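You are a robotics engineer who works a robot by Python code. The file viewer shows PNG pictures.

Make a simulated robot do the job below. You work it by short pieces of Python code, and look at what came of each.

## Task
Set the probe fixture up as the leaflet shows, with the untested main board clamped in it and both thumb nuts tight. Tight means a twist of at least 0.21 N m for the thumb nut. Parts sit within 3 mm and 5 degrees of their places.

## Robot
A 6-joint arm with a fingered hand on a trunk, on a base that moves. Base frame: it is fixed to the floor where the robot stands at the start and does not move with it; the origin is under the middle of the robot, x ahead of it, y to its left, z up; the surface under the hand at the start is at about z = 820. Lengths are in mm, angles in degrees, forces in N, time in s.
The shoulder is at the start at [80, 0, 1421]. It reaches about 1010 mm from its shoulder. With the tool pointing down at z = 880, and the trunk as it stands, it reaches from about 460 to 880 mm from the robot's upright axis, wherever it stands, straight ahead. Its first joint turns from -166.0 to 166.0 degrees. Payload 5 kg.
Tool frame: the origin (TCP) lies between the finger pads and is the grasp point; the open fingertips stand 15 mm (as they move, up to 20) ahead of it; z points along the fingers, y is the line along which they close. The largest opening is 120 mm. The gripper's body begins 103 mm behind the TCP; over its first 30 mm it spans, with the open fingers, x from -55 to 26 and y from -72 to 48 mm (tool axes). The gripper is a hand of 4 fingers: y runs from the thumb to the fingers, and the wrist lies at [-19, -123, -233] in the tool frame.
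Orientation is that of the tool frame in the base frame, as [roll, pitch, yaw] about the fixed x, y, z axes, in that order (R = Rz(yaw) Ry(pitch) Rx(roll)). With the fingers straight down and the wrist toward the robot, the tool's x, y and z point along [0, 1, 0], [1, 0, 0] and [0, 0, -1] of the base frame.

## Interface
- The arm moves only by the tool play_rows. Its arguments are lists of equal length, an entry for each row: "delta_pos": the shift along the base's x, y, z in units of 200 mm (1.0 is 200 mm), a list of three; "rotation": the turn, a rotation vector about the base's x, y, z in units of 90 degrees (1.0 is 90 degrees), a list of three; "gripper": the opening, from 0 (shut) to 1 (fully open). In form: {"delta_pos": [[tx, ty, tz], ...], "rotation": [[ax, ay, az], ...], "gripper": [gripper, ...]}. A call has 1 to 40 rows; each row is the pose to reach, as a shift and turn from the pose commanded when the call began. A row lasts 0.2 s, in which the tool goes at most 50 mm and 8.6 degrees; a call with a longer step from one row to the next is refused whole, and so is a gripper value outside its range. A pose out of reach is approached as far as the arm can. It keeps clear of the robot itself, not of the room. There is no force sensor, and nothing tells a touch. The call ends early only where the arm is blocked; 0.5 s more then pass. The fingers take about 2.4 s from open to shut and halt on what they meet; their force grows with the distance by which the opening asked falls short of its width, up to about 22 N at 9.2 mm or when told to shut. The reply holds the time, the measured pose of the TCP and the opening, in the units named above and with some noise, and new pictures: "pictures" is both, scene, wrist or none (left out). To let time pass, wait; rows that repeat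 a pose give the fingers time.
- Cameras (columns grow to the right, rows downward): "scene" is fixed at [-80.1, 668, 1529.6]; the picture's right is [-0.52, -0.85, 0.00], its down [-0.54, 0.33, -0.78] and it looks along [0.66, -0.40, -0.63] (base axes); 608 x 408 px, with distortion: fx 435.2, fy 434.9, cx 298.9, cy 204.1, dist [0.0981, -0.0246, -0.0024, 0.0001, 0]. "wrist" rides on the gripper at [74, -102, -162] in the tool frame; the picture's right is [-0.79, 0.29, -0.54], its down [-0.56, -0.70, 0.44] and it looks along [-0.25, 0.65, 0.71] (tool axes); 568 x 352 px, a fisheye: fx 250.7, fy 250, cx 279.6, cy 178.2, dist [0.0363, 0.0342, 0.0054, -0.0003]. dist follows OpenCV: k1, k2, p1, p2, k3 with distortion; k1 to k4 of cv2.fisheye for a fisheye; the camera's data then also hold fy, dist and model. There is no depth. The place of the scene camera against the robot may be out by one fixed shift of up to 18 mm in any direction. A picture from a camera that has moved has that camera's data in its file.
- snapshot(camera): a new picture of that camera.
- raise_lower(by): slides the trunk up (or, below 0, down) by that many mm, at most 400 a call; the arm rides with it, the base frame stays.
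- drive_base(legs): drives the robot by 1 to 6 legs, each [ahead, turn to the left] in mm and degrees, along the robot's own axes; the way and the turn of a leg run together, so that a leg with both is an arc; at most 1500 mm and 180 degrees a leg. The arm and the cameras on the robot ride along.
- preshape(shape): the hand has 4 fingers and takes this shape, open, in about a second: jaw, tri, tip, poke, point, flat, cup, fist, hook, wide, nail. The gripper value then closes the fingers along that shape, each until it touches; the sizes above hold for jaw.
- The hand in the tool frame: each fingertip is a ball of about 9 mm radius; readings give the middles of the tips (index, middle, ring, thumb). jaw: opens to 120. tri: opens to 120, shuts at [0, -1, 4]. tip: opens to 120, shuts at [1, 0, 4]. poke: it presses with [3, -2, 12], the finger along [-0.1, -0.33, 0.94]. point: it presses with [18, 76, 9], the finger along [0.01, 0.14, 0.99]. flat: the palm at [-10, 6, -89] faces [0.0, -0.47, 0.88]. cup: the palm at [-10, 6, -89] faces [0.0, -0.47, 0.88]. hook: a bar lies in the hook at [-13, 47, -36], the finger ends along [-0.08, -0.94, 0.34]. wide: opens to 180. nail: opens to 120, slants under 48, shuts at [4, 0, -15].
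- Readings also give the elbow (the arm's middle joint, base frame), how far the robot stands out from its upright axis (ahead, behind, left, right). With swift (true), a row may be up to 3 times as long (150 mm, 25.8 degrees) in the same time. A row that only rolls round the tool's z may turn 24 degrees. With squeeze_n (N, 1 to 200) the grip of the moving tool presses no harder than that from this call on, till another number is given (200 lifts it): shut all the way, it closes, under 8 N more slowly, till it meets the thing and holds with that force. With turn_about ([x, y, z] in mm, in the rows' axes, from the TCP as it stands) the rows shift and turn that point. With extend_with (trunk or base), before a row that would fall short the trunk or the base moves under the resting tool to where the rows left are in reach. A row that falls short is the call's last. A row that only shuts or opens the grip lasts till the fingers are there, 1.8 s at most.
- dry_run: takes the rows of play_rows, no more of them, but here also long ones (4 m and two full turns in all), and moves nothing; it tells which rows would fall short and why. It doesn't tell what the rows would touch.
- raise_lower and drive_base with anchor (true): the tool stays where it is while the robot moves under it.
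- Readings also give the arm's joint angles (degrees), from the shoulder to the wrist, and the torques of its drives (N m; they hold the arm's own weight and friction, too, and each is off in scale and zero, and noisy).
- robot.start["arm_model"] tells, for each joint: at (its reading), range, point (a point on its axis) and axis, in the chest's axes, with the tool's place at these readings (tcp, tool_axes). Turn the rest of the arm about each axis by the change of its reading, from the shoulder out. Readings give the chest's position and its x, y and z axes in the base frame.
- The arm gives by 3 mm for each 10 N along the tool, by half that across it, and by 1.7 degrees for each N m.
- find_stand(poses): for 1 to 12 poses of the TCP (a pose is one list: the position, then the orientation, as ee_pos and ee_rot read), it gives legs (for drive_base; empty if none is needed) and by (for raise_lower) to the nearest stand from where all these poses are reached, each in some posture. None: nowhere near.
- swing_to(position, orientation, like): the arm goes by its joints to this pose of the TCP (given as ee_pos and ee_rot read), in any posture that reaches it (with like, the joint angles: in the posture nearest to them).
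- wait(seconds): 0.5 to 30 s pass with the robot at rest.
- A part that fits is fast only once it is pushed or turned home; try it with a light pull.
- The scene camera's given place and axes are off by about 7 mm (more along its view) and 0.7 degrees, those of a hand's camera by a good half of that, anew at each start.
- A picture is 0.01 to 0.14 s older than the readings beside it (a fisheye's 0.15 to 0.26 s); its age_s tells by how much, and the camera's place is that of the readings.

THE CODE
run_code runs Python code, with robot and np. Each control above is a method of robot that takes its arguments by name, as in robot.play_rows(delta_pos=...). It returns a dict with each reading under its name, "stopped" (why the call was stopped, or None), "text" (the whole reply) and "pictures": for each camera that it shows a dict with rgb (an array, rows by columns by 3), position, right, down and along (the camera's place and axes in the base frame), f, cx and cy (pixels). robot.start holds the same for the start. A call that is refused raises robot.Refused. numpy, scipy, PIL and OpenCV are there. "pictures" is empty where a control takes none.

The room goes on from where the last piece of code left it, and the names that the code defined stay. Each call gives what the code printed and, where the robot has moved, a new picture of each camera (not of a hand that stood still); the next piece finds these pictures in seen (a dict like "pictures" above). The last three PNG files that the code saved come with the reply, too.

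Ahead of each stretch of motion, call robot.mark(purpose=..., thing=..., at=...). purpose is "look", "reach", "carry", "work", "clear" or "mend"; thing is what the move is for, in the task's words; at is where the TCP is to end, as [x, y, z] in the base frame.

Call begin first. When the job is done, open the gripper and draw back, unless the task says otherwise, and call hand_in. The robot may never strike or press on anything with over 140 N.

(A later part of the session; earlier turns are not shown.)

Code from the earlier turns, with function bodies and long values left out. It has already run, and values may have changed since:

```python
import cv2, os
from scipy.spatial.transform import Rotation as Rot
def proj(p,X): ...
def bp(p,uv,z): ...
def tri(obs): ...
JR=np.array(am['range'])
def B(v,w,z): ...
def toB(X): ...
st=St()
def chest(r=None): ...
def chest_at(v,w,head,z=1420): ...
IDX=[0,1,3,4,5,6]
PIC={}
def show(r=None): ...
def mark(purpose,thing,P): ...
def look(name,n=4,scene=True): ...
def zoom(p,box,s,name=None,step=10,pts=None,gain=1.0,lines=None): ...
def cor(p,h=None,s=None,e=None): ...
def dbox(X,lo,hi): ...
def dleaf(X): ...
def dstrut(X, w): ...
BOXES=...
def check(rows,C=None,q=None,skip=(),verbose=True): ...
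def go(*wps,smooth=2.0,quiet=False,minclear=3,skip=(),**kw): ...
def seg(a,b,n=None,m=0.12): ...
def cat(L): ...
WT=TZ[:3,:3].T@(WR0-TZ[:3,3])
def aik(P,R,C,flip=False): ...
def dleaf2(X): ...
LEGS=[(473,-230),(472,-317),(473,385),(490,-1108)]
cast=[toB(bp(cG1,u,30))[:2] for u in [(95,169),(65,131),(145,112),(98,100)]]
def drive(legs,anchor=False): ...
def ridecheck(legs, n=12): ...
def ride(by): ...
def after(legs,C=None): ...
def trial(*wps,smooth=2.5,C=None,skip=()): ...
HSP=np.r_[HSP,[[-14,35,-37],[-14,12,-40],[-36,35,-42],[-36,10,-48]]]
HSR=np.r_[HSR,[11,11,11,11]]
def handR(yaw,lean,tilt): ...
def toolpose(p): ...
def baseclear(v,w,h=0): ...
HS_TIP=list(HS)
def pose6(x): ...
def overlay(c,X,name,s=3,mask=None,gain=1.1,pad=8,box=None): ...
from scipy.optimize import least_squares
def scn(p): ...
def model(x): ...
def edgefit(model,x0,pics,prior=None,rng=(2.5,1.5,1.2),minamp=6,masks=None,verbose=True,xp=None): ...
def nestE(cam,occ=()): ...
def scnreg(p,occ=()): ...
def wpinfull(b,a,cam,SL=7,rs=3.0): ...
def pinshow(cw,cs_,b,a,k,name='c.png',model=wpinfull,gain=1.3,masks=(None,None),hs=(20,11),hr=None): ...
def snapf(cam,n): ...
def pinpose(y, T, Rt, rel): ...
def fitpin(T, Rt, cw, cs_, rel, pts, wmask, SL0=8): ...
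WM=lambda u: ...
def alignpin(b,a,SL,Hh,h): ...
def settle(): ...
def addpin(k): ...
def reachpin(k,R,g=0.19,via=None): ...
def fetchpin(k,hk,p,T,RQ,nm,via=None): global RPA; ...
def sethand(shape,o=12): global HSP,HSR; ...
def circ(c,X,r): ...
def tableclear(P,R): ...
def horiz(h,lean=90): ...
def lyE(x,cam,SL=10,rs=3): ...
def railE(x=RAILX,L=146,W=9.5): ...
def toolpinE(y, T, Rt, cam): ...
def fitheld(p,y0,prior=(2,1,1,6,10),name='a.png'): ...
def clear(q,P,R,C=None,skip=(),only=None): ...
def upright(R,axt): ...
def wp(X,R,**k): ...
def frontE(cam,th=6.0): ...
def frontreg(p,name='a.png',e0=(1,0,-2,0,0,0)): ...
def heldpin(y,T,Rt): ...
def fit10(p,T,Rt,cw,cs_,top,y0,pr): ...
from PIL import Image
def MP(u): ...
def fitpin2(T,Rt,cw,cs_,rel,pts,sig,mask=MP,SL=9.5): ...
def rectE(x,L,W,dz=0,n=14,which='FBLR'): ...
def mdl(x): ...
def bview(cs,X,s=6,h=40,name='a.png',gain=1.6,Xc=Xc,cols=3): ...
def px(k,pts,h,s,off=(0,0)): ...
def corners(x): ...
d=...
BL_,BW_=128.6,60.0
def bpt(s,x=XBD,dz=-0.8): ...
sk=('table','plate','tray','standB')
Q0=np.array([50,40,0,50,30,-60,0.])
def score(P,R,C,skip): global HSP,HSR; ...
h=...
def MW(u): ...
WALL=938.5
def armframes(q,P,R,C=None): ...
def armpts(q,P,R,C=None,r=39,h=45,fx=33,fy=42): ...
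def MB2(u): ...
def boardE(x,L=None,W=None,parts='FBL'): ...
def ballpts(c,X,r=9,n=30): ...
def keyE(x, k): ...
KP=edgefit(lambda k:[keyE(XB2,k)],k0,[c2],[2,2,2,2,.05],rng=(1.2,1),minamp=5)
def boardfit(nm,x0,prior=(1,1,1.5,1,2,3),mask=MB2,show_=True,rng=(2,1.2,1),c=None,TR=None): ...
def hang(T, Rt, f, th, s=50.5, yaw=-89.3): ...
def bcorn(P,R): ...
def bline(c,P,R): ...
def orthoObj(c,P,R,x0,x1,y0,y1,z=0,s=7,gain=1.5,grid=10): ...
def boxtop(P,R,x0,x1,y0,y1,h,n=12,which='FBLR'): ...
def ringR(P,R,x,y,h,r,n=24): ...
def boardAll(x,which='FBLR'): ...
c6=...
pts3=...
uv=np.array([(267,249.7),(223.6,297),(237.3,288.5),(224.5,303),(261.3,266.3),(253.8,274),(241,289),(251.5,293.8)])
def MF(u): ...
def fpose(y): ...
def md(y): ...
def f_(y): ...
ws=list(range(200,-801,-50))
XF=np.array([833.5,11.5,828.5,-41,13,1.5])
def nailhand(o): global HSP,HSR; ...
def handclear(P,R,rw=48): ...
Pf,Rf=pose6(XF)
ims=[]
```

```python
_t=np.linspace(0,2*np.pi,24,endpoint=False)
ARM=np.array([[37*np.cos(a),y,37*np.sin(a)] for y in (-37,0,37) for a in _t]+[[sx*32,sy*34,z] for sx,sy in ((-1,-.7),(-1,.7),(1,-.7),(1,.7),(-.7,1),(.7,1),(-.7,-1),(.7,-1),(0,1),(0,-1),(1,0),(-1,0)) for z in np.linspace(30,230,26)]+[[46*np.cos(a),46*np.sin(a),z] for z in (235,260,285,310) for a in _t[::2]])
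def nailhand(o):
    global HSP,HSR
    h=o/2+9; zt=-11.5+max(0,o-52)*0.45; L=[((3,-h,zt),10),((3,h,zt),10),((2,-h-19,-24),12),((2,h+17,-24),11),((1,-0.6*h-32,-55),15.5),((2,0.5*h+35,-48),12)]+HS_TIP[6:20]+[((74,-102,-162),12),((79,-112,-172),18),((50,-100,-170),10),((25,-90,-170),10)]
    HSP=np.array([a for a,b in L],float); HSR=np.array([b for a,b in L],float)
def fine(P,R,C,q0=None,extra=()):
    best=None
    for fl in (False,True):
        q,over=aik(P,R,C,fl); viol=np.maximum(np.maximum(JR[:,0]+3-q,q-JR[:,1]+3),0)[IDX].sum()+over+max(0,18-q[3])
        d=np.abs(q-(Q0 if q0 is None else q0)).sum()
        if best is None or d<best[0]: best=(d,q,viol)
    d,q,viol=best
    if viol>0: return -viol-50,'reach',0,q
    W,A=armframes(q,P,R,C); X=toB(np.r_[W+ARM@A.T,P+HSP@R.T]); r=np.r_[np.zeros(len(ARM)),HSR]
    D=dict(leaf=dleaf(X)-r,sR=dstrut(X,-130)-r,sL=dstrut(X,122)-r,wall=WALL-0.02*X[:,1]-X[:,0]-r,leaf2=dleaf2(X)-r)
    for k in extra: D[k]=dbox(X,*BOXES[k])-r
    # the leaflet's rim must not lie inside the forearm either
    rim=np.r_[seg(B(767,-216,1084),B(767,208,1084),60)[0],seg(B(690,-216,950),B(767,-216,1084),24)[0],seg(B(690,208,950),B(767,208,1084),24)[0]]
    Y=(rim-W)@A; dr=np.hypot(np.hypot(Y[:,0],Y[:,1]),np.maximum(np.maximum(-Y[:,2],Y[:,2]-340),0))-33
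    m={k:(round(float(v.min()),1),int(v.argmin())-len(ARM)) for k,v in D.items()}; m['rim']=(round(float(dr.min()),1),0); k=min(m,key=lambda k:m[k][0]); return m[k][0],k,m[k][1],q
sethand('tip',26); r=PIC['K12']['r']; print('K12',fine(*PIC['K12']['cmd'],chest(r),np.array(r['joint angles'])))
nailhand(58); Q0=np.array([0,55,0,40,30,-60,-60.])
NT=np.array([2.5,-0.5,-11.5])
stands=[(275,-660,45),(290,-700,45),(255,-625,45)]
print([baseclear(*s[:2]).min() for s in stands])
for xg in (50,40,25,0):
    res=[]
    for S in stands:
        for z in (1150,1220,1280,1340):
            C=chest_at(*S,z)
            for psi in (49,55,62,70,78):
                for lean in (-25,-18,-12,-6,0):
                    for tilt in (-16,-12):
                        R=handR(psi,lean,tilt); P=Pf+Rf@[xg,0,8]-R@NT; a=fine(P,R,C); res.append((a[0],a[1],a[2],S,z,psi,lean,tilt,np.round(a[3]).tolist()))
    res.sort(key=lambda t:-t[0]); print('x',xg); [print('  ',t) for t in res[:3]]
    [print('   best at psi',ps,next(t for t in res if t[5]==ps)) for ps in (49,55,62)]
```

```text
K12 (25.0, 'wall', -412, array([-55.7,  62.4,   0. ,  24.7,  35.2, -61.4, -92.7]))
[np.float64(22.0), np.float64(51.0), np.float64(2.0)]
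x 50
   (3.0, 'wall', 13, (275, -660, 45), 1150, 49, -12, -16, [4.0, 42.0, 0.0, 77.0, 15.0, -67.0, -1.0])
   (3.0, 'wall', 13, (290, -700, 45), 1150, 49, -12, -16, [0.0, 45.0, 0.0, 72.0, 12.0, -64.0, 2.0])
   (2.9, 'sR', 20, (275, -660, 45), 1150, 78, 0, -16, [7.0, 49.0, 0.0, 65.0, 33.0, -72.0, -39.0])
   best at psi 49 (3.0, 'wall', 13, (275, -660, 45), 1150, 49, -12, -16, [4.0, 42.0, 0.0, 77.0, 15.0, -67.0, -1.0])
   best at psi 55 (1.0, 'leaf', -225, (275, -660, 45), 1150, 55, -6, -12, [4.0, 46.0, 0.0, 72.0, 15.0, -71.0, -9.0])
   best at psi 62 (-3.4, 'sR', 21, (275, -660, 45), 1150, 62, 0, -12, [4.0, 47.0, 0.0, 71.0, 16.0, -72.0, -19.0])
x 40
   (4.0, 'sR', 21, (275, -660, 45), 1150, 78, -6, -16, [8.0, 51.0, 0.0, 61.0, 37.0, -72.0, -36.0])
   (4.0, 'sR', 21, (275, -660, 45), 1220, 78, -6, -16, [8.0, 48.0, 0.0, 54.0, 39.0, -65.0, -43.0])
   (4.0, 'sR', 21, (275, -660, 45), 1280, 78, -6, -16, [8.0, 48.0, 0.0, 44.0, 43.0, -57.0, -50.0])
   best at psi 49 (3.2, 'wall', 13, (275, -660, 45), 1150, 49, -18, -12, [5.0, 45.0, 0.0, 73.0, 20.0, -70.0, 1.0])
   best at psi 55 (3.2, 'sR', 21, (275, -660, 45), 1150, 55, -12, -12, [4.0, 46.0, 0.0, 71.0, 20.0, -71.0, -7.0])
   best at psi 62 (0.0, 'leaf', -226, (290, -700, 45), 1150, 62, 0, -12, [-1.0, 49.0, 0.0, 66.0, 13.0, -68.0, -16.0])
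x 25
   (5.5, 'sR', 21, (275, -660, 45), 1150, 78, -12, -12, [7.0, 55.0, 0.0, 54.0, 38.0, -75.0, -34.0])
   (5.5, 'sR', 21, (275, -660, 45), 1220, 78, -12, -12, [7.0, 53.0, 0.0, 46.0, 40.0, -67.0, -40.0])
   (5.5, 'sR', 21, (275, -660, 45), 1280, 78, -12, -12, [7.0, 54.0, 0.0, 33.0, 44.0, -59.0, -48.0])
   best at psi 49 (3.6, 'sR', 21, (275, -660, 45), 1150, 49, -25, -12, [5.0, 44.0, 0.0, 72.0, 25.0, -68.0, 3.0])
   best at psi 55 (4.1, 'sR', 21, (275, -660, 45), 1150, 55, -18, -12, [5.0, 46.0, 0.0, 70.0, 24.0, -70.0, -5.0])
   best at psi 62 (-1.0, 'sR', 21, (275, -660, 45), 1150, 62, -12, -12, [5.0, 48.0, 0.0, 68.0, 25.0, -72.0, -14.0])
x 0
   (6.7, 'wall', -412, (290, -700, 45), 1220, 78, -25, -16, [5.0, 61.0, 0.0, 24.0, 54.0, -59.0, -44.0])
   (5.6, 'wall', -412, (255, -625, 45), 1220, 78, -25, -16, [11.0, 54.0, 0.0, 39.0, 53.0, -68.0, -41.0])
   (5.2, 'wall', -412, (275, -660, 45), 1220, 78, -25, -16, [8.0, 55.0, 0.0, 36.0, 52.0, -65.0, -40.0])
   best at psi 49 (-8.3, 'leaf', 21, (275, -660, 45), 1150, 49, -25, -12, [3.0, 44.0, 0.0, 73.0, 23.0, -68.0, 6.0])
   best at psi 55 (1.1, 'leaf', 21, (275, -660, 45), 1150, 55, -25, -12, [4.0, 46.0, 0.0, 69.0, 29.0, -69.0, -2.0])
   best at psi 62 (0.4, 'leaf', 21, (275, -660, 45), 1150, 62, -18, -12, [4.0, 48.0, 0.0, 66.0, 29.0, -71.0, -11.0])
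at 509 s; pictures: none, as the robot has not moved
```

```python
S=(280,-690,45); print(baseclear(*S[:2]))
nailhand(58)
for wc in (-40,-55,-70,-85):
    res=[]
    for z in (1080,1150,1220,1290):
        C=chest_at(*S,z)
        for vc in (825,835,845,855):
            for psi in (80,85,90,95,100,105,110):
                R=handR(psi,0,-1); P=B(vc,wc,832)-R@NT; a=fine(P,R,C,extra=('nutB',)); res.append((a[0],a[1],a[2],z,vc,psi,np.round(a[3]).tolist()))
    res.sort(key=lambda t:-t[0]); print('w',wc); [print('  ',t) for t in res[:4]]
nailhand(34); Xbat=Pf+Rf@[34.3,12.7,10.3]; print(toB(Xbat),toB(Rf[:,2]*100))
def normalR(psi,n):
    z=-n/np.linalg.norm(n); y=B(np.cos(np.radians(psi)),np.sin(np.radians(psi)),0); y=y-(y@z)*z; y/=np.linalg.norm(y); return np.c_[np.cross(y,z),y,z]
for z in (1080,1150,1220):
    C=chest_at(*S,z)
    for psi in (65,75,85,95,105,115):
        out=[]
        for dl in (0,-5,-10):
            R=normalR(psi,Rf[:,2])@Rot.from_euler('y',-dl,degrees=True).as_matrix(); P=Xbat-R@np.array([3.5,-1,-15]); out.append(fine(P,R,C)[:3])
        print(z,psi,out)
```

```text
[ 126.   46.  723.   94.  782.  959. 1179. 1178.]
w -40
   (17.5, 'sR', 20, 1080, 825, 100, [3.0, 65.0, 0.0, 49.0, 32.0, -92.0, -51.0])
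   (14.2, 'sR', 20, 1080, 835, 95, [4.0, 65.0, 0.0, 50.0, 30.0, -90.0, -47.0])
   (13.0, 'leaf', -242, 1150, 835, 95, [4.0, 61.0, 0.0, 47.0, 30.0, -84.0, -50.0])
   (12.8, 'wall', -413, 1150, 855, 90, [4.0, 62.0, 0.0, 44.0, 28.0, -81.0, -47.0])
w -55
   (22.1, 'wall', -414, 1150, 835, 95, [4.0, 58.0, 0.0, 52.0, 30.0, -86.0, -50.0])
   (21.9, 'wall', -414, 1080, 835, 95, [4.0, 63.0, 0.0, 55.0, 30.0, -93.0, -46.0])
   (21.2, 'wall', -414, 1080, 825, 100, [4.0, 63.0, 0.0, 53.0, 32.0, -94.0, -50.0])
   (21.2, 'sR', 20, 1080, 845, 90, [5.0, 62.0, 0.0, 56.0, 28.0, -91.0, -42.0])
w -70
   (21.2, 'nutB', 2, 1080, 825, 100, [5.0, 62.0, 0.0, 57.0, 33.0, -97.0, -50.0])
   (21.2, 'nutB', 2, 1150, 825, 100, [5.0, 57.0, 0.0, 55.0, 32.0, -91.0, -54.0])
   (21.2, 'nutB', 2, 1220, 825, 100, [5.0, 54.0, 0.0, 49.0, 33.0, -83.0, -58.0])
   (18.7, 'nutB', 2, 1080, 835, 95, [5.0, 61.0, 0.0, 59.0, 31.0, -95.0, -46.0])
w -85
   (13.1, 'nutB', 2, 1080, 825, 95, [6.0, 58.0, 0.0, 65.0, 31.0, -98.0, -44.0])
   (13.1, 'nutB', 2, 1150, 825, 95, [6.0, 53.0, 0.0, 62.0, 31.0, -92.0, -48.0])
   (13.1, 'nutB', 2, 1220, 825, 95, [6.0, 50.0, 0.0, 57.0, 31.0, -84.0, -53.0])
   (13.1, 'nutB', 2, 1290, 825, 95, [6.0, 48.0, 0.0, 48.0, 32.0, -76.0, -58.0])
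[866.3  -3.4 840.5] [-12.8 -18.7  97.4]
1080 65 [(0.0, 'leaf', -223), (2.6, 'sR', 21), (-3.7, 'sR', 21)]
1080 75 [(-9.5, 'sR', 21), (-11.9, 'sR', 21), (1.1, 'sR', 21)]
1080 85 [(-10.9, 'sR', 21), (3.9, 'sR', 21), (-1.9, 'wall', -413)]
1080 95 [(11.8, 'sR', 21), (-4.1, 'wall', -413), (-21.8, 'wall', -412)]
1080 105 [(-5.0, 'wall', -413), (np.float64(-58.83613492700707), 'reach', 0), (np.float64(-76.46717091751921), 'reach', 0)]
1080 115 [(np.float64(-61.85920437359088), 'reach', 0), (np.float64(-80.30620661124968), 'reach', 0), (np.float64(-98.91331455469927), 'reach', 0)]
1150 65 [(-1.9, 'rim', 0), (2.6, 'sR', 21), (-3.7, 'sR', 21)]
1150 75 [(-9.5, 'sR', 21), (-11.9, 'sR', 21), (1.1, 'sR', 21)]
1150 85 [(-10.9, 'sR', 21), (3.9, 'sR', 21), (-1.2, 'wall', -413)]
1150 95 [(11.8, 'sR', 21), (-3.2, 'wall', -413), (np.float64(-61.247789762329184), 'reach', 0)]
1150 105 [(-4.0, 'wall', -412), (np.float64(-65.80276740499406), 'reach', 0), (np.float64(-83.37715016332677), 'reach', 0)]
1150 115 [(np.float64(-68.44121975389058), 'reach', 0), (np.float64(-86.64802474002207), 'reach', 0), (np.float64(-105.1696310986512), 'reach', 0)]
1220 65 [(-9.0, 'rim', 0), (0.0, 'leaf', -223), (-3.7, 'sR', 21)]
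1220 75 [(-9.5, 'sR', 21), (-11.9, 'sR', 21), (1.1, 'sR', 21)]
1220 85 [(-10.9, 'sR', 21), (3.9, 'sR', 21), (1.2, 'wall', -412)]
1220 95 [(5.6, 'leaf', -243), (np.float64(-59.188115999098194), 'reach', 0), (np.float64(-75.14634251532087), 'reach', 0)]
1220 105 [(np.float64(-62.22784166278408), 'reach', 0), (np.float64(-79.05796612054453), 'reach', 0), (np.float64(-96.43760728179646), 'reach', 0)]
1220 115 [(np.float64(-81.30026483217276), 'reach', 0), (np.float64(-99.12887758018294), 'reach', 0), (np.float64(-117.4271041979554), 'reach', 0)]
at 509 s; pictures: none, as the robot has not moved
```

```python
def pointhand():
    global HSP,HSR
    L=[((18,75,0),9.5),((18,71,-22),11),((16,64,-48),12),((10,50,-72),14),((0,-15,-45),12),((0,-38,-58),16),((-2,-35,-78),18)]+HS_TIP[8:20]+[((74,-102,-162),12),((79,-112,-172),18),((50,-100,-170),10),((25,-90,-170),10)]
    HSP=np.array([a for a,b in L],float); HSR=np.array([b for a,b in L],float)
pointhand(); PT=np.array([18,75,0.]); Q0=np.array([-20,55,0,50,30,-70,-60.])
for S in [(280,-690,20),(285,-715,25)]:
  print(S,baseclear(*S[:2]).min())
  for X in ((822,85,845),(820,73,831.5),(795,-5,831.5)):
    res=[]
    for z in (1120,1160,1205):
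        C=chest_at(*S,z)
        for psi in (80,88,96,104):
            for lean in (-30,-22,-14,-6,0):
                for tilt in (-14,-20,-26):
                    R=handR(psi,lean,tilt); a=fine(B(*X)-R@PT,R,C); res.append((a[0],a[1],a[2],z,psi,lean,tilt,np.round(a[3]).tolist()))
    res.sort(key=lambda t:-t[0]); print(' ',X); [print('    ',next(t for t in res if t[3]==z)) for z in (1120,1160,1205)]
  nailhand(58)
  for z in (1120,1160,1205):
    C=chest_at(*S,z); print('  grip z',z,[(vc,wc,psi,fine(B(vc,wc,832)-handR(psi,0,-1)@NT,handR(psi,0,-1),C,extra=('nutB',))[:2]) for vc,wc,psi in ((835,-45,95),(845,-55,90),(835,-60,95))])
  pointhand()
```

```text
(280, -690, 20) 46.0
  (822, 85, 845)
     (5.2, 'sR', 20, 1120, 88, -14, -20, [-22.0, 61.0, 0.0, 40.0, 49.0, -68.0, -44.0])
     (5.4, 'wall', -412, 1160, 96, 0, -14, [-24.0, 67.0, 0.0, 27.0, 43.0, -65.0, -61.0])
     (5.2, 'sR', 20, 1205, 88, -14, -20, [-22.0, 64.0, 0.0, 20.0, 56.0, -57.0, -59.0])
  (820, 73, 831.5)
     (10.7, 'sR', 19, 1120, 88, -14, -26, [-21.0, 54.0, 0.0, 48.0, 53.0, -65.0, -45.0])
     (10.7, 'sR', 19, 1160, 88, -14, -26, [-21.0, 53.0, 0.0, 42.0, 56.0, -61.0, -51.0])
     (11.9, 'wall', -411, 1205, 96, 0, -26, [-21.0, 60.0, 0.0, 24.0, 62.0, -56.0, -79.0])
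  (795, -5, 831.5)
     (19.9, 'sR', 5, 1120, 96, 0, -14, [-19.0, 49.0, 0.0, 69.0, 41.0, -85.0, -48.0])
     (19.9, 'sR', 5, 1160, 96, 0, -14, [-19.0, 47.0, 0.0, 66.0, 41.0, -82.0, -51.0])
     (19.9, 'sR', 5, 1205, 96, 0, -14, [-19.0, 45.0, 0.0, 62.0, 42.0, -77.0, -55.0])
  grip z 1120 [(835, -45, 95, (17.7, 'sR')), (845, -55, 90, (21.2, 'sR')), (835, -60, 95, (22.1, 'wall'))]
  grip z 1160 [(835, -45, 95, (17.7, 'sR')), (845, -55, 90, (21.2, 'sR')), (835, -60, 95, (22.1, 'wall'))]
  grip z 1205 [(835, -45, 95, (13.2, 'leaf')), (845, -55, 90, (21.2, 'sR')), (835, -60, 95, (22.0, 'wall'))]
(285, -715, 25) 67.0
  (822, 85, 845)
     (5.4, 'wall', -412, 1120, 96, 0, -14, [-20.0, 74.0, 0.0, 19.0, 43.0, -63.0, -61.0])
     (7.7, 'wall', -411, 1160, 96, 0, -26, [-18.0, 66.0, 0.0, 20.0, 60.0, -56.0, -75.0])
     (-1.7, 'sR', 19, 1205, 88, -6, -26, [-19.0, 57.0, 0.0, 31.0, 57.0, -52.0, -63.0])
  (820, 73, 831.5)
     (10.7, 'sR', 19, 1120, 88, -14, -26, [-17.0, 56.0, 0.0, 43.0, 54.0, -62.0, -47.0])
     (10.7, 'sR', 19, 1160, 88, -14, -26, [-17.0, 56.0, 0.0, 36.0, 57.0, -58.0, -54.0])
     (10.7, 'sR', 19, 1205, 88, -14, -26, [-17.0, 61.0, 0.0, 19.0, 65.0, -52.0, -67.0])
  (795, -5, 831.5)
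     (19.9, 'sR', 5, 1120, 96, 0, -14, [-16.0, 51.0, 0.0, 65.0, 40.0, -83.0, -48.0])
     (19.9, 'sR', 5, 1160, 96, 0, -14, [-16.0, 49.0, 0.0, 63.0, 40.0, -79.0, -51.0])
     (19.9, 'sR', 5, 1205, 96, 0, -14, [-16.0, 47.0, 0.0, 58.0, 41.0, -75.0, -55.0])
  grip z 1120 [(835, -45, 95, (17.7, 'sR')), (845, -55, 90, (21.2, 'sR')), (835, -60, 95, (22.1, 'wall'))]
  grip z 1160 [(835, -45, 95, (17.7, 'sR')), (845, -55, 90, (21.2, 'sR')), (835, -60, 95, (22.0, 'wall'))]
  grip z 1205 [(835, -45, 95, (11.6, 'leaf')), (845, -55, 90, (21.2, 'leaf')), (835, -60, 95, (22.1, 'wall'))]
at 509 s; pictures: none, as the robot has not moved
```

```python
sethand('tip',10); C=chest(); hd=53.3
def relpose(C,a,l,z,yaw,lean,tilt):
    h=np.degrees(np.arctan2(C[1,0],C[0,0]))-20; P=C[:3,3]+C[:3,:3]@[a,l,0]; P[2]=z; return P,handR(h+yaw,lean,tilt)
Pc,Rc=relpose(C,520,-60,1010,10,10,-25)
w3=[dict(P=B(858,160,895),v=24),dict(P=B(842,240,920),v=34),dict(P=B(765,295,950),v=42),dict(P=B(560,400,990),R=handR(28,30,-12),v=46),dict(P=Pc,R=Rc,v=46)]
rows=trial(*w3,smooth=2.3,skip=sk); print(toB(Pc))
legs=[[-100,44.0],[-690,0],[0,-79.3],[215,0]]
Ce=after(legs); print(toB(Ce[:3,3]),np.degrees(np.arctan2(Ce[1,0],Ce[0,0]))-20)
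Cc=C.copy(); out=[]
for a,t in legs:
    for i in range(6):
        Cc=after([[a/6,t/6]],Cc); b=toB(Cc[:3,3]); out.append((round(b[0]),round(b[1]),int(baseclear(*b[:2]).min())))
print(out)
```

```text
rows 22 ik err 7.3 joint margin -7.3 max dq 13.5 q end [  20.8   20.1    0.   154.3   24.4 -112.4  -13.9] 
  near: {'leaf': (13.7, 38, 0), 'wall': (16.4, 26, 0)}
  q2 min 20.1 q6 min -114.2 q4 min 33.9
[ 353.9  450.6 1010. ]
[ 264.  -642.9 1204.6] 18.08088199546637
[(-13, 55, 56), (-21, 40, 73), (-26, 24, 90), (-29, 8, 106), (-30, -9, 122), (-29, -25, 137), (-14, -139, 127), (0, -253, 108), (15, -367, 92), (30, -481, 100), (45, -596, 135), (60, -710, 194), (60, -710, 194), (60, -710, 194), (60, -710, 194), (60, -710, 194), (60, -710, 194), (60, -710, 194), (94, -698, 162), (128, -687, 130), (162, -676, 99), (196, -665, 69), (230, -654, 40), (264, -643, 12)]
at 509 s; pictures: none, as the robot has not moved
```

```python
sc=toB(np.array([-80.1,668,1529.6])); print(sc)
cands=[]
for k,p_ in PIC.items():
    if not isinstance(p_,dict) or p_['rgb'].shape[1]!=568: continue
    try: c_=cor(p_)
    except Exception: continue
    U=proj(c_,[B(150,620,1000),B(-200,560,1000)]); fw=(B(150,620,1000)-c_['position'])@c_['along']
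    n=sum((10<u[0]<560 and 5<u[1]<345 and MW(u[None])[0]) for u in U)
    if n and fw>0: cands.append((n,k))
print(cands)
ims=[]
for n,k in sorted(cands,reverse=True)[:4]:
    c_=cor(PIC[k]); ims.append(zoom(c_,(0,0,568,352),1.2,step=0,lines=[proj(c_,seg(B(153,655,700),B(153,655,1530),20)[0]),(proj(c_,seg(B(200,613,1000),B(-250,590,1000),20)[0]),(255,255,0))]))
while len(ims)<4: ims.append(np.zeros((422,681,3),np.uint8))
Image.fromarray(np.vstack([np.hstack(ims[:2]),np.hstack(ims[2:])])).save('a.png')
```

```text
[ 153.2  655.1 1529.6]
[(np.int64(1), 'M10'), (np.int64(1), 'M11'), (np.int64(1), 'M12'), (np.int64(1), 'M13'), (np.int64(1), 'Z0')]
at 509 s; pictures: a.png
```

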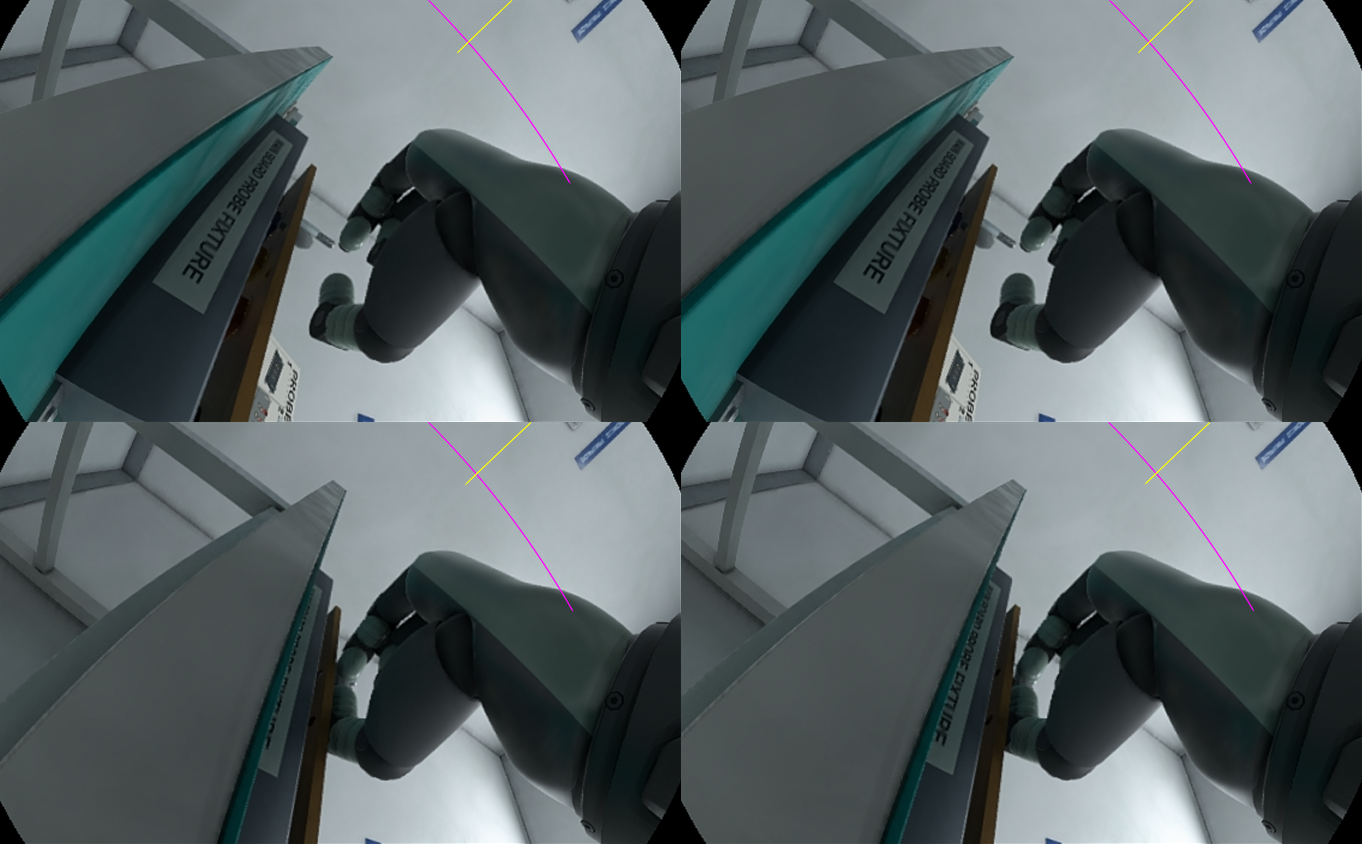

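```python
Pc,Rc=relpose(C,545,110,985,28,5,-14)
w3=[dict(P=B(858,160,895),v=24),dict(P=B(842,240,920),v=34),dict(P=B(765,300,950),v=42),dict(P=B(520,470,985),R=handR(35,27,-8),v=47),dict(P=Pc,R=Rc,v=47)]
rows=trial(*w3,smooth=2.3,skip=sk); print(toB(Pc))
legs=[[-100,44.0],[-745,0],[0,-79.3],[215,0]]
sv=(st.P.copy(),st.R.copy(),st.r)
q_=check(rows,verbose=False)[3]
st.P,st.R=Pc,Rc; st.r=dict(st.r); st.r['joint angles']=q_.tolist()
try: ridecheck(legs)
finally: st.P,st.R,st.r=sv
```

```text
rows 23 ik err 6.0 joint margin -6.0 max dq 13.0 q end [  -4.7   25.8    0.   143.7   17.1 -118.8  -10.4] 
  near: {'leaf': (13.9, 38, 0), 'wall': (16.4, 26, 0)}
  q2 min 25.8 q6 min -121.0 q4 min 33.9
[232.4 572.1 985. ]
ride: base [ 271.  -697.4 1204.6] tcp [ 754.9 -423.7  984.8] base clear 48.0 {'neigh': (-72.0, 5), 'table': (-36.9, 5)}
at 509 s; pictures: none, as the robot has not moved
```

```python
C2=C.copy(); C2[2,3]+=140
w3a=[dict(P=B(858,160,895),v=24),dict(P=B(842,240,920),v=34),dict(P=B(775,290,940),v=36)]
rows=trial(*w3a,smooth=2.0,skip=sk); qa=check(rows,verbose=False)[3]
Pc,Rc=relpose(C2,560,90,1070,30,5,-18)
w3b=[dict(P=B(540,470,1075),R=handR(36,27,-10),v=47),dict(P=Pc,R=Rc,v=47)]
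legs=[[-100,44.0],[-745,0],[0,-79.3],[222,0]]
sv=(st.P.copy(),st.R.copy(),st.r)
try:
    st.P=w3a[-1]['P']+[0,0,140]; st.r=dict(st.r); st.r['joint angles']=qa.tolist(); st.r['chest position']=C2[:3,3].tolist()
    rows=trial(*w3b,smooth=2.3,skip=sk); q_=check(rows,verbose=False)[3]
    st.P,st.R=Pc,Rc; st.r['joint angles']=q_.tolist(); ridecheck(legs)
finally: st.P,st.R,st.r=sv
```

```text
rows 9 ik err 0 joint margin 25.6 max dq 9.2 q end [ 25.8  57.2   0.   55.3 -54.5 -89.4   2.9] 
  near: {'leaf': (14.2, 38, 0), 'wall': (16.5, 26, 0)}
  q2 min 57.2 q6 min -89.4 q4 min 33.5
rows 17 ik err 0 joint margin 6.4 max dq 12.0 q end [   1.3   14.9    0.   140.6   23.1 -102.7  -17.5] 
  near: {}
  q2 min 14.9 q6 min -106.0 q4 min 59.2
ride: base [ 277.7 -695.2 1344.6] tcp [ 782.  -435.9 1069.8] base clear 48.0 {'neigh': (14.3, 5)}
at 509 s; pictures: none, as the robot has not moved
```

```python
mark('mend','main board',B(820,40,850))
go(*w3a,smooth=2.0,skip=sk,quiet=True); show()
ride(140)
go(*w3b,smooth=2.3,skip=sk,quiet=True); show()
p=look('BE1',6)
s=scn(p); zoom(s,(170,160,260,250),9,'s.png',gain=1.2,pts=proj(s,bcorn(*pose6(XF))))
Image.fromarray(p['rgb']).resize((1136,704),Image.LANCZOS).save('w.png'); print(st.r['stands out'],st.r['elbow'])
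```

```text
t 511.5 bench [775.6 290.4 941.8] err [0.6 0.4 1.8] [0.1 0.1 0.1] w 0.0 q [25.9, 57.3, 0.0, 55.3, -54.3, -89.3, 2.7] stopped None
t 513.9 bench [ 776.   290.3 1080.8] err [1.  0.3 0.8] [0.1 0.2 0.1] w 0.0 q [25.9, 57.2, 0.0, 55.3, -54.3, -89.4, 2.6] stopped None
chest z 1344.6
t 518.5 bench [ 257.9  573.5 1070.8] err [0.5 1.3 0.8] [-0.1  0.  -0.1] w 0.0 q [1.4, 15.2, 0.0, 140.5, 23.2, -103.0, -17.4] stopped None
[608.0, 296.0, 338.0, 338.0] [38.2, 279.0, 962.6]
at 520 s; pictures: scene, wrist, s.png, w.png
```

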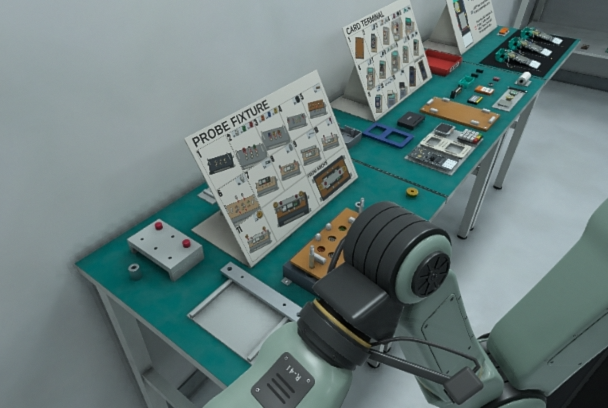

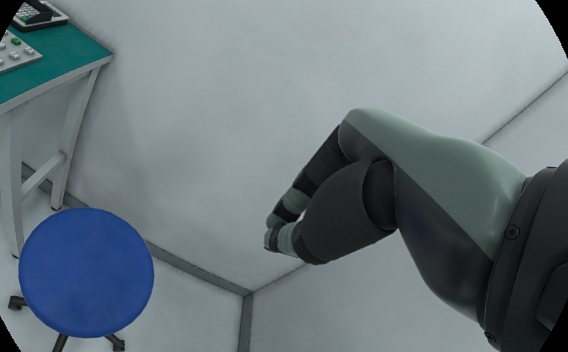

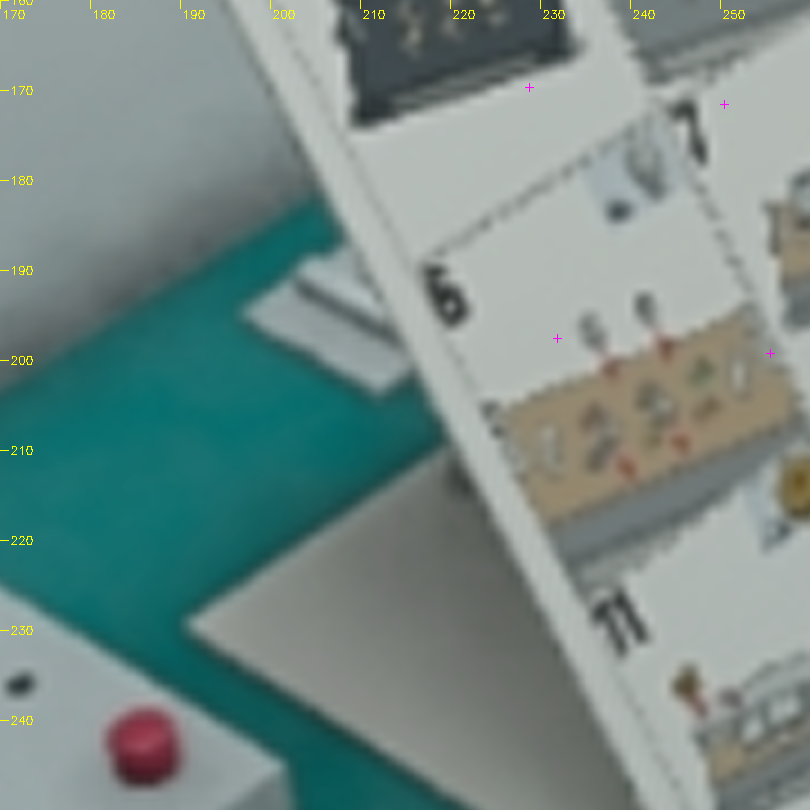

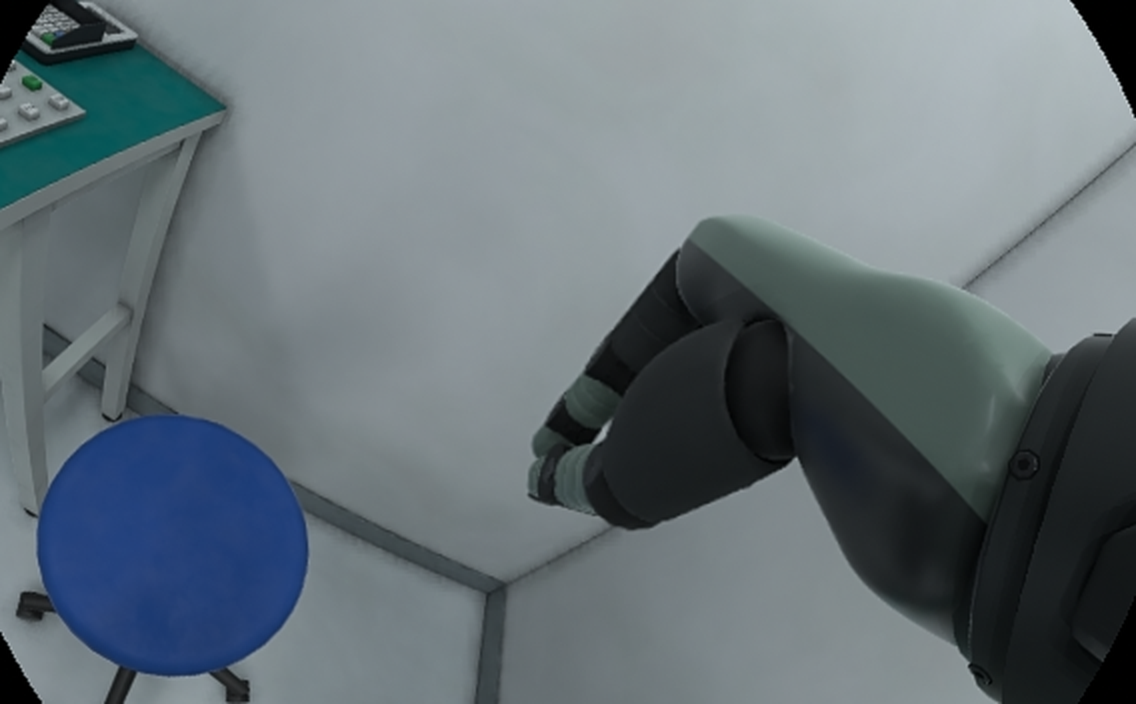

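```python
c=cor(p); X=toB(bp(c,np.array([(113,54),(0,107),(30,95)]),820)); print(X)
assert X[:,1].min()>800
drive([[-100,44.0],[-745,0]])
C=chest(); b=toB(C[:3,3]); h=np.degrees(np.arctan2(C[1,0],C[0,0]))-20
tg=np.array([280,-695.]); d=tg-b[:2]; legs=[[0,float(np.degrees(np.arctan2(d[1],d[0]))-h)],[float(np.linalg.norm(d)),0]]; print(legs); ridecheck(legs)
```

```text
[[-163.7 1087.2  820. ]
 [-150.7  710.7  820. ]
 [-145.   774.8  820. ]]
Traceback (most recent call last):
  File "code312", line 2, in <module>
    assert X[:,1].min()>800
           ^^^^^^^^^^^^^^^^
AssertionError
at 520 s; pictures: none, as the robot has not moved
```

```python
drive([[-100,44.0],[-745,0]])
C=chest(); b=toB(C[:3,3]); h=np.degrees(np.arctan2(C[1,0],C[0,0]))-20
tg=np.array([280,-695.]); d=tg-b[:2]; legs=[[0,float(np.degrees(np.arctan2(d[1],d[0]))-h)],[float(np.linalg.norm(d)),0]]; print(legs); ridecheck(legs)
```

```text
t 529.2 bench [ -94.1 -214.3 1071.5] err [0. 0. 0.] [0. 0. 0.] w 0.0 q [1.4, 15.2, 0.0, 140.5, 23.2, -103.0, -17.4] stopped None
base [  61.9 -760.2] 97.1 chest [  63.  -761.4 1344.8]
[[0, -80.1833352546776], [226.92253310693798, 0]]
ride: base [ 280.  -695.  1344.8] tcp [ 792.1 -446.8 1071.3] base clear 51.0 {'neigh': (15.2, 5)}
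at 529 s; pictures: scene, wrist
```

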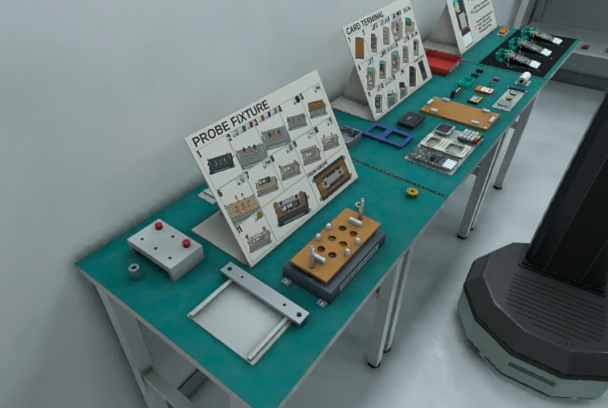

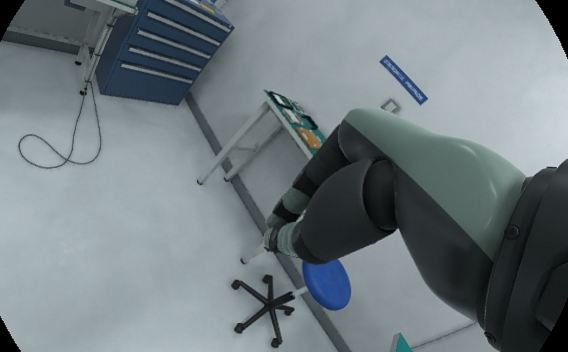

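```python
drive(legs)
st.r=robot.preshape(shape='point'); st.g=1.0; show(); print(st.r['fingertips']); settle()
p=look('BE2',6)
Image.fromarray(p['rgb']).resize((1136,704),Image.LANCZOS).save('w.png')
Image.fromarray(zoom(p['scene'],(290,0,608,200),4)).save('s.png')
```

```text
t 537.1 bench [ 791.6 -440.1 1069.3] err [0. 0. 0.] [0. 0. 0.] w 0.0 q [1.4, 15.3, 0.0, 140.5, 23.2, -103.1, -17.4] stopped None
base [ 280.2 -693.6] 17.3 chest [ 282.9 -690.9 1344.9]
t 538.8 bench [ 789.9 -440.3 1071.5] err [-1.7 -0.2  2.2] [ 0.1 -0.2 -0.1] w 0.0 q [1.4, 15.2, 0.0, 140.6, 23.1, -103.0, -17.4] stopped None
[[18.3, 76.6, -0.5], [-12.8, -8.6, -65.5], [-33.2, -13.2, -67.3], [23.5, 37.8, -29.0]]
at 539 s; pictures: scene, wrist, w.png, s.png
```

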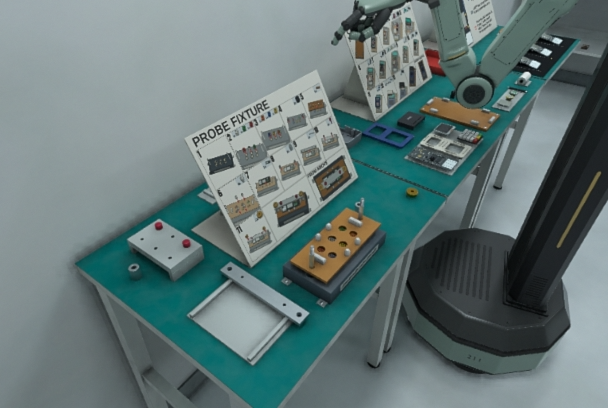

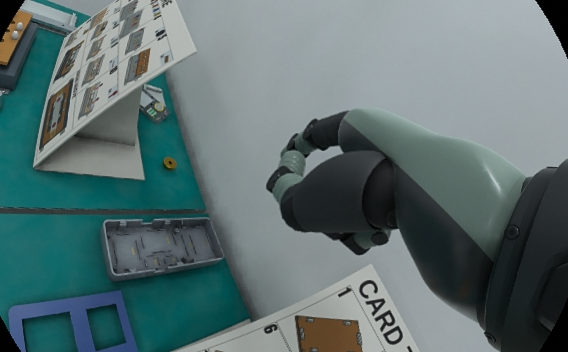

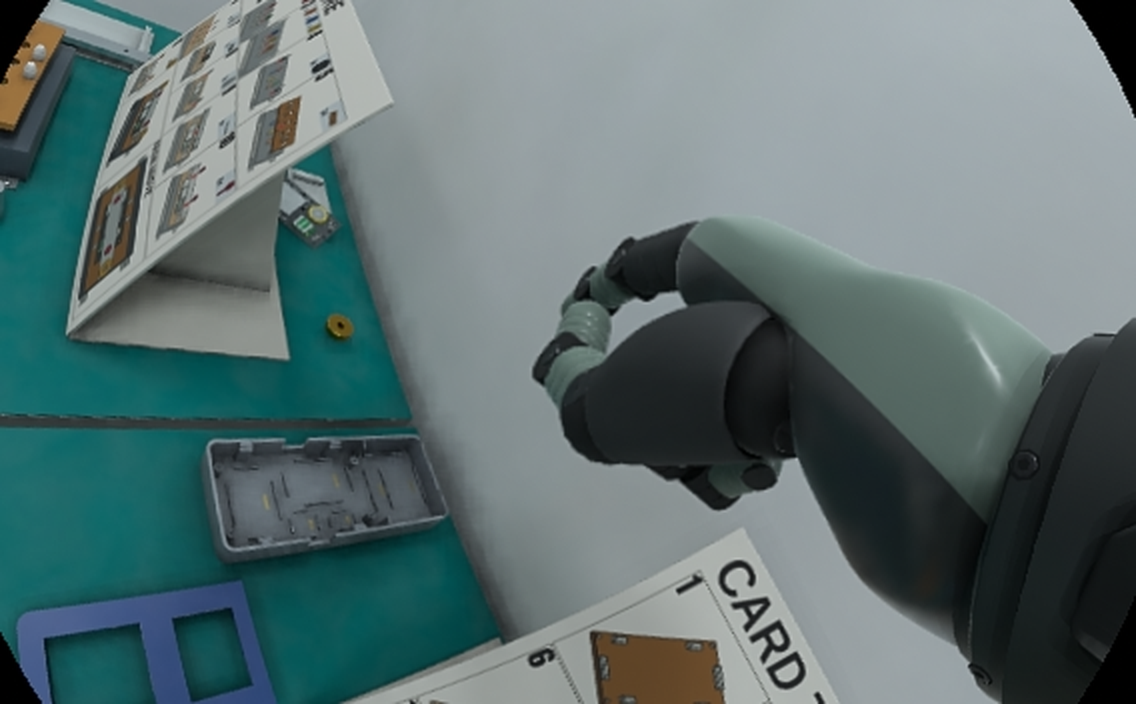

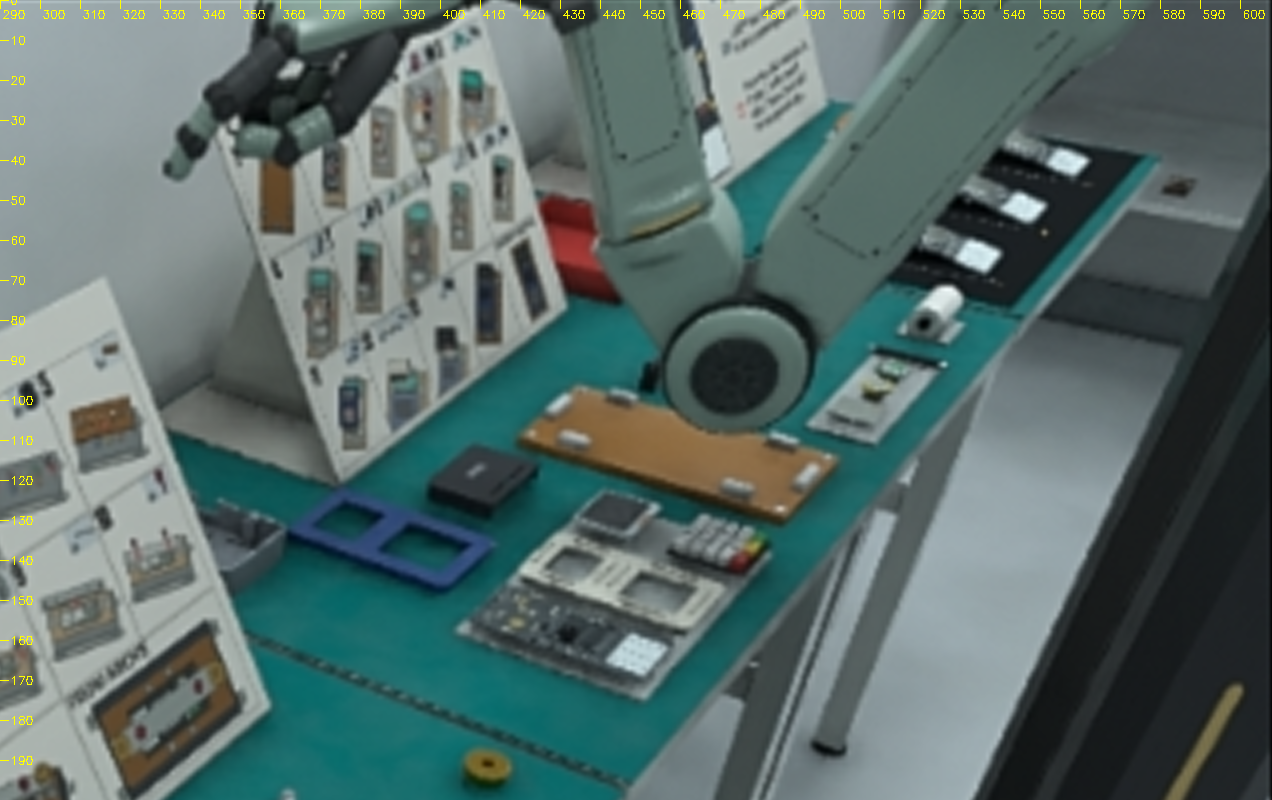

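```python
c=cor(p); s=scn(p); T,Rt=toolpose(p)
zoom(c,(120,70,200,190),8,'a.png',gain=1.4,pts=proj(c,boardAll(XF)[0][::2]),lines=[(proj(c,seg(B(800,-130,822),B(615+152*.8,-130,822+262*.8),20)[0]),(255,255,0)),(proj(c,seg(B(808,207,822),B(808,-215,822),20)[0]),(0,255,255))])
zoom(c,(255,100,400,265),5,'b.png',gain=1.5,pts=proj(c,T+np.array(st.r['fingertips'])@Rt.T))
zoom(s,(325,0,400,55),12,'s.png',gain=1.3,pts=proj(s,T+np.array(st.r['fingertips'])@Rt.T));
```

```text
at 539 s; pictures: a.png, b.png, s.png
```

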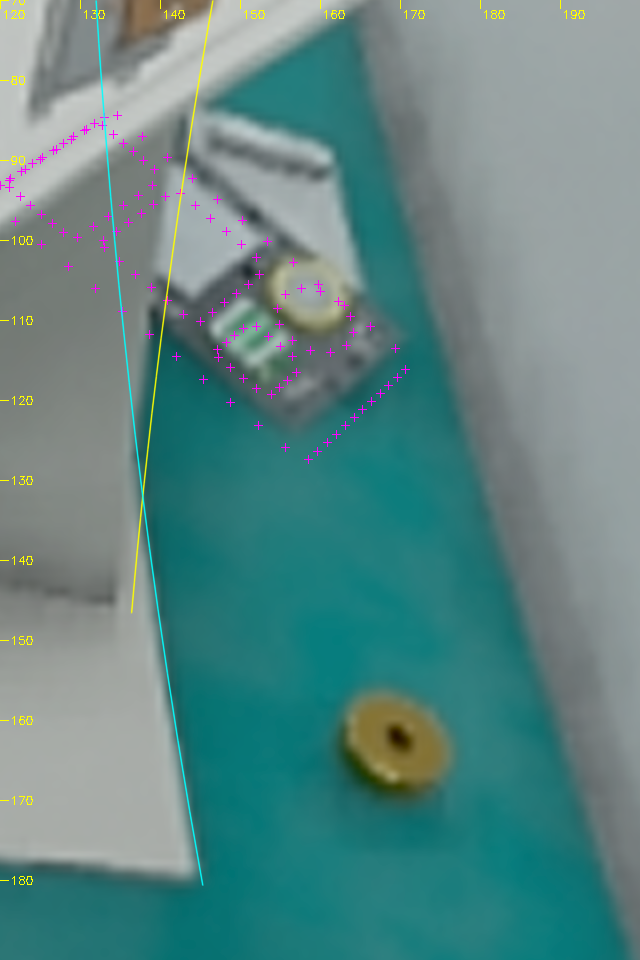

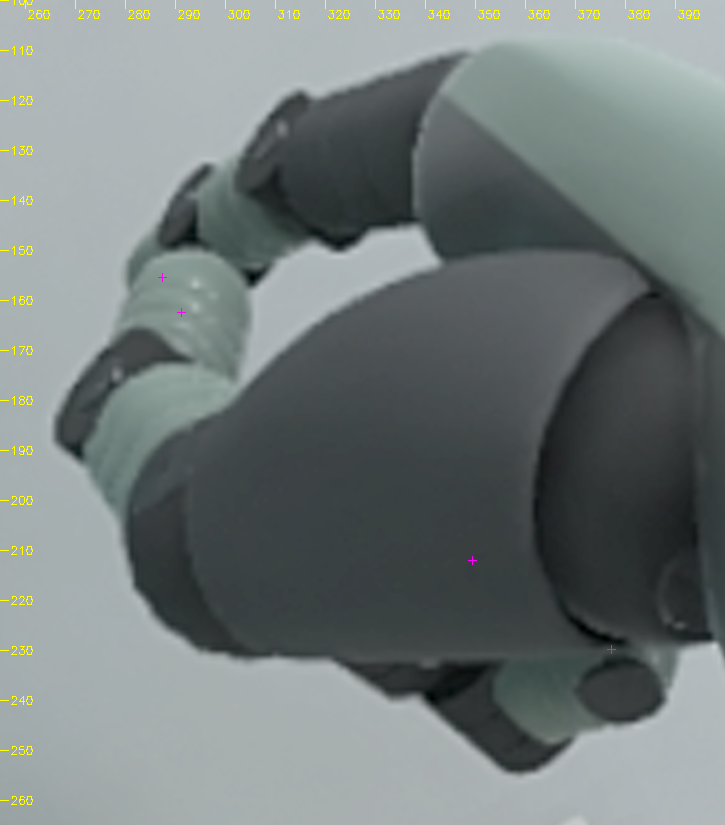

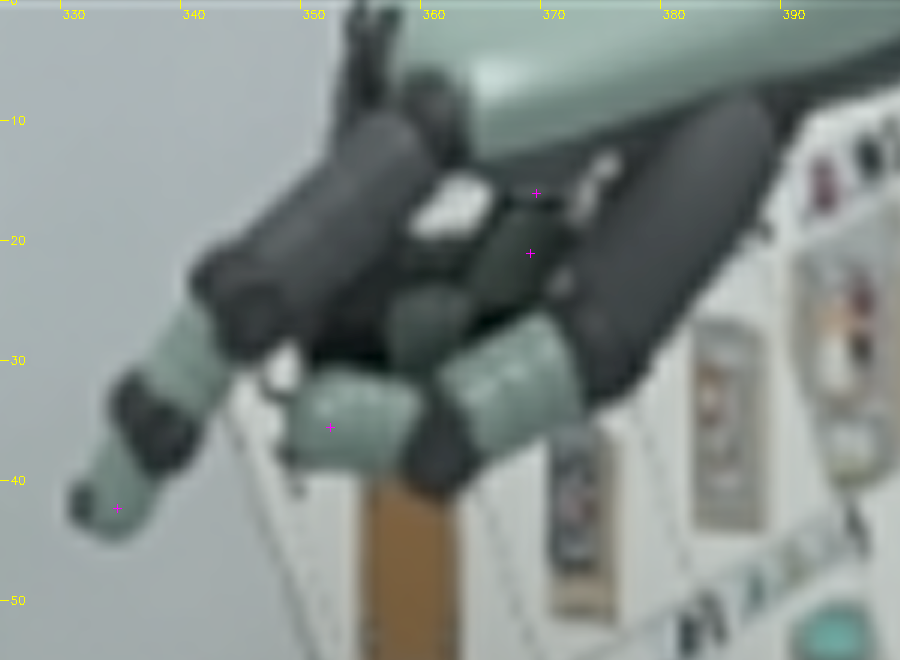

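```python
for nm,uw,us in (('IP',(283,184),(361.3,35)),('MCP',(298,208),(375,28)),('DIP',(297,144),(338,35.5)),('PIP',(314,134),(345,25.5))):
    X,r_=tri([(c,np.array(uw,float)),(s,np.array(us,float))]); print(nm,Rt.T@(X-T),r_)
c7=c
pB=np.array([[64.3,30,0],[64.3,-30,0],[34.3,12.7,4.8],[11,18.5,3.45],[11,-18.5,3.45],[32.3,-14.5,5]]); uB=np.array([(170.8,112.3),(156.8,124),(158.6,106),(152.3,100.3),(144.7,107.7),(151.3,112)])
def f_(x):
    P,R=pose6(x); return np.r_[(proj(c6,P+pts3@R.T)-uv).ravel()*.6,(proj(c7,P+pB@R.T)-uB).ravel()]
s_=least_squares(f_,XF); print(s_.x.round(1),s_.fun.round(1))
def M7(u):
    u=np.atleast_2d(u); return (u[:,0]>144)&(u[:,1]>90)
def md(x):
    P,R=pose6(x)
    return [cat([boxtop(P,R,-BL_/2,BL_/2,-30,30,0,30,'B'),boxtop(P,R,*KP,which='LRB'),boxtop(P,R,-28.5,11,-18.5,18.5,3.45,which='LBF'),boxtop(P,R,21.6,43,-24,-5,5,8,'F')]),cat([boxtop(P,R,-BL_/2,BL_/2,-30,30,0,40,'BFR'),boxtop(P,R,-28.5,11,-18.5,18.5,3.45,which='BRF'),ringR(P,R,34.3,12.7,4.8,12.6)])]
XF=edgefit(md,s_.x,[c6,c7],[5,5,5,3,3,3],rng=(1.2,1,.8),masks=[MF,M7],minamp=4); print(toB(bcorn(*pose6(XF))))
overlay(c7,boardAll(XF)[0],'a.png',12,None,gain=1.4,box=(120,70,200,135)); overlay(c6,boardAll(XF)[0],'b.png',7,None,gain=1.5,box=(195,225,300,345))
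print('nutB',toB(bp(c7,np.array([(169.8,162.2)]),833)),'strut foot',toB(bp(c7,np.array([(134.5,145)]),822)),'foot corner',toB(bp(c7,np.array([(144.3,179.5)]),822)))
```

```text
IP [ 22.6  10.7 -36.7] [[3.5, -1.7], [0.3, 1.0]]
MCP [ 18.2 -20.4 -62.1] [[4.5, -2.2], [0.3, 1.1]]
DIP [ 19.7  74.1 -20. ] [[0.3, -0.1], [0.0, 0.1]]
PIP [ 18.5  64.9 -48.2] [[1.3, -0.6], [0.1, 0.5]]
[831.6  20.6 831.4 -42.6  12.7   2.6] [ 1.  -2.2  0.4 -0.  -0.5 -0.1 -0.7  0.5  0.   1.   0.7 -1.2  0.2 -0.  -0.3  1.5 -0.1  0.4 -0.2  0.6  0.   1.   0.8  0.  -1.  -0.7  0.  -0.5]
fit [831.94, 21.59, 831.36, -41.62, 14.85, 2.56] n [85, 118] mad px 0.17
[[802.7  85.4 841.8]
 [764.2  42.  826.5]
 [861.2 -42.2 820.9]
 [899.7   1.2 836.3]
 [802.7  85.4 841.8]]
nutB [ 865.6 -167.6  833. ] strut foot [ 796.5 -124.6  822. ] foot corner [ 806.4 -210.6  822. ]
at 539 s; pictures: a.png, b.png
```

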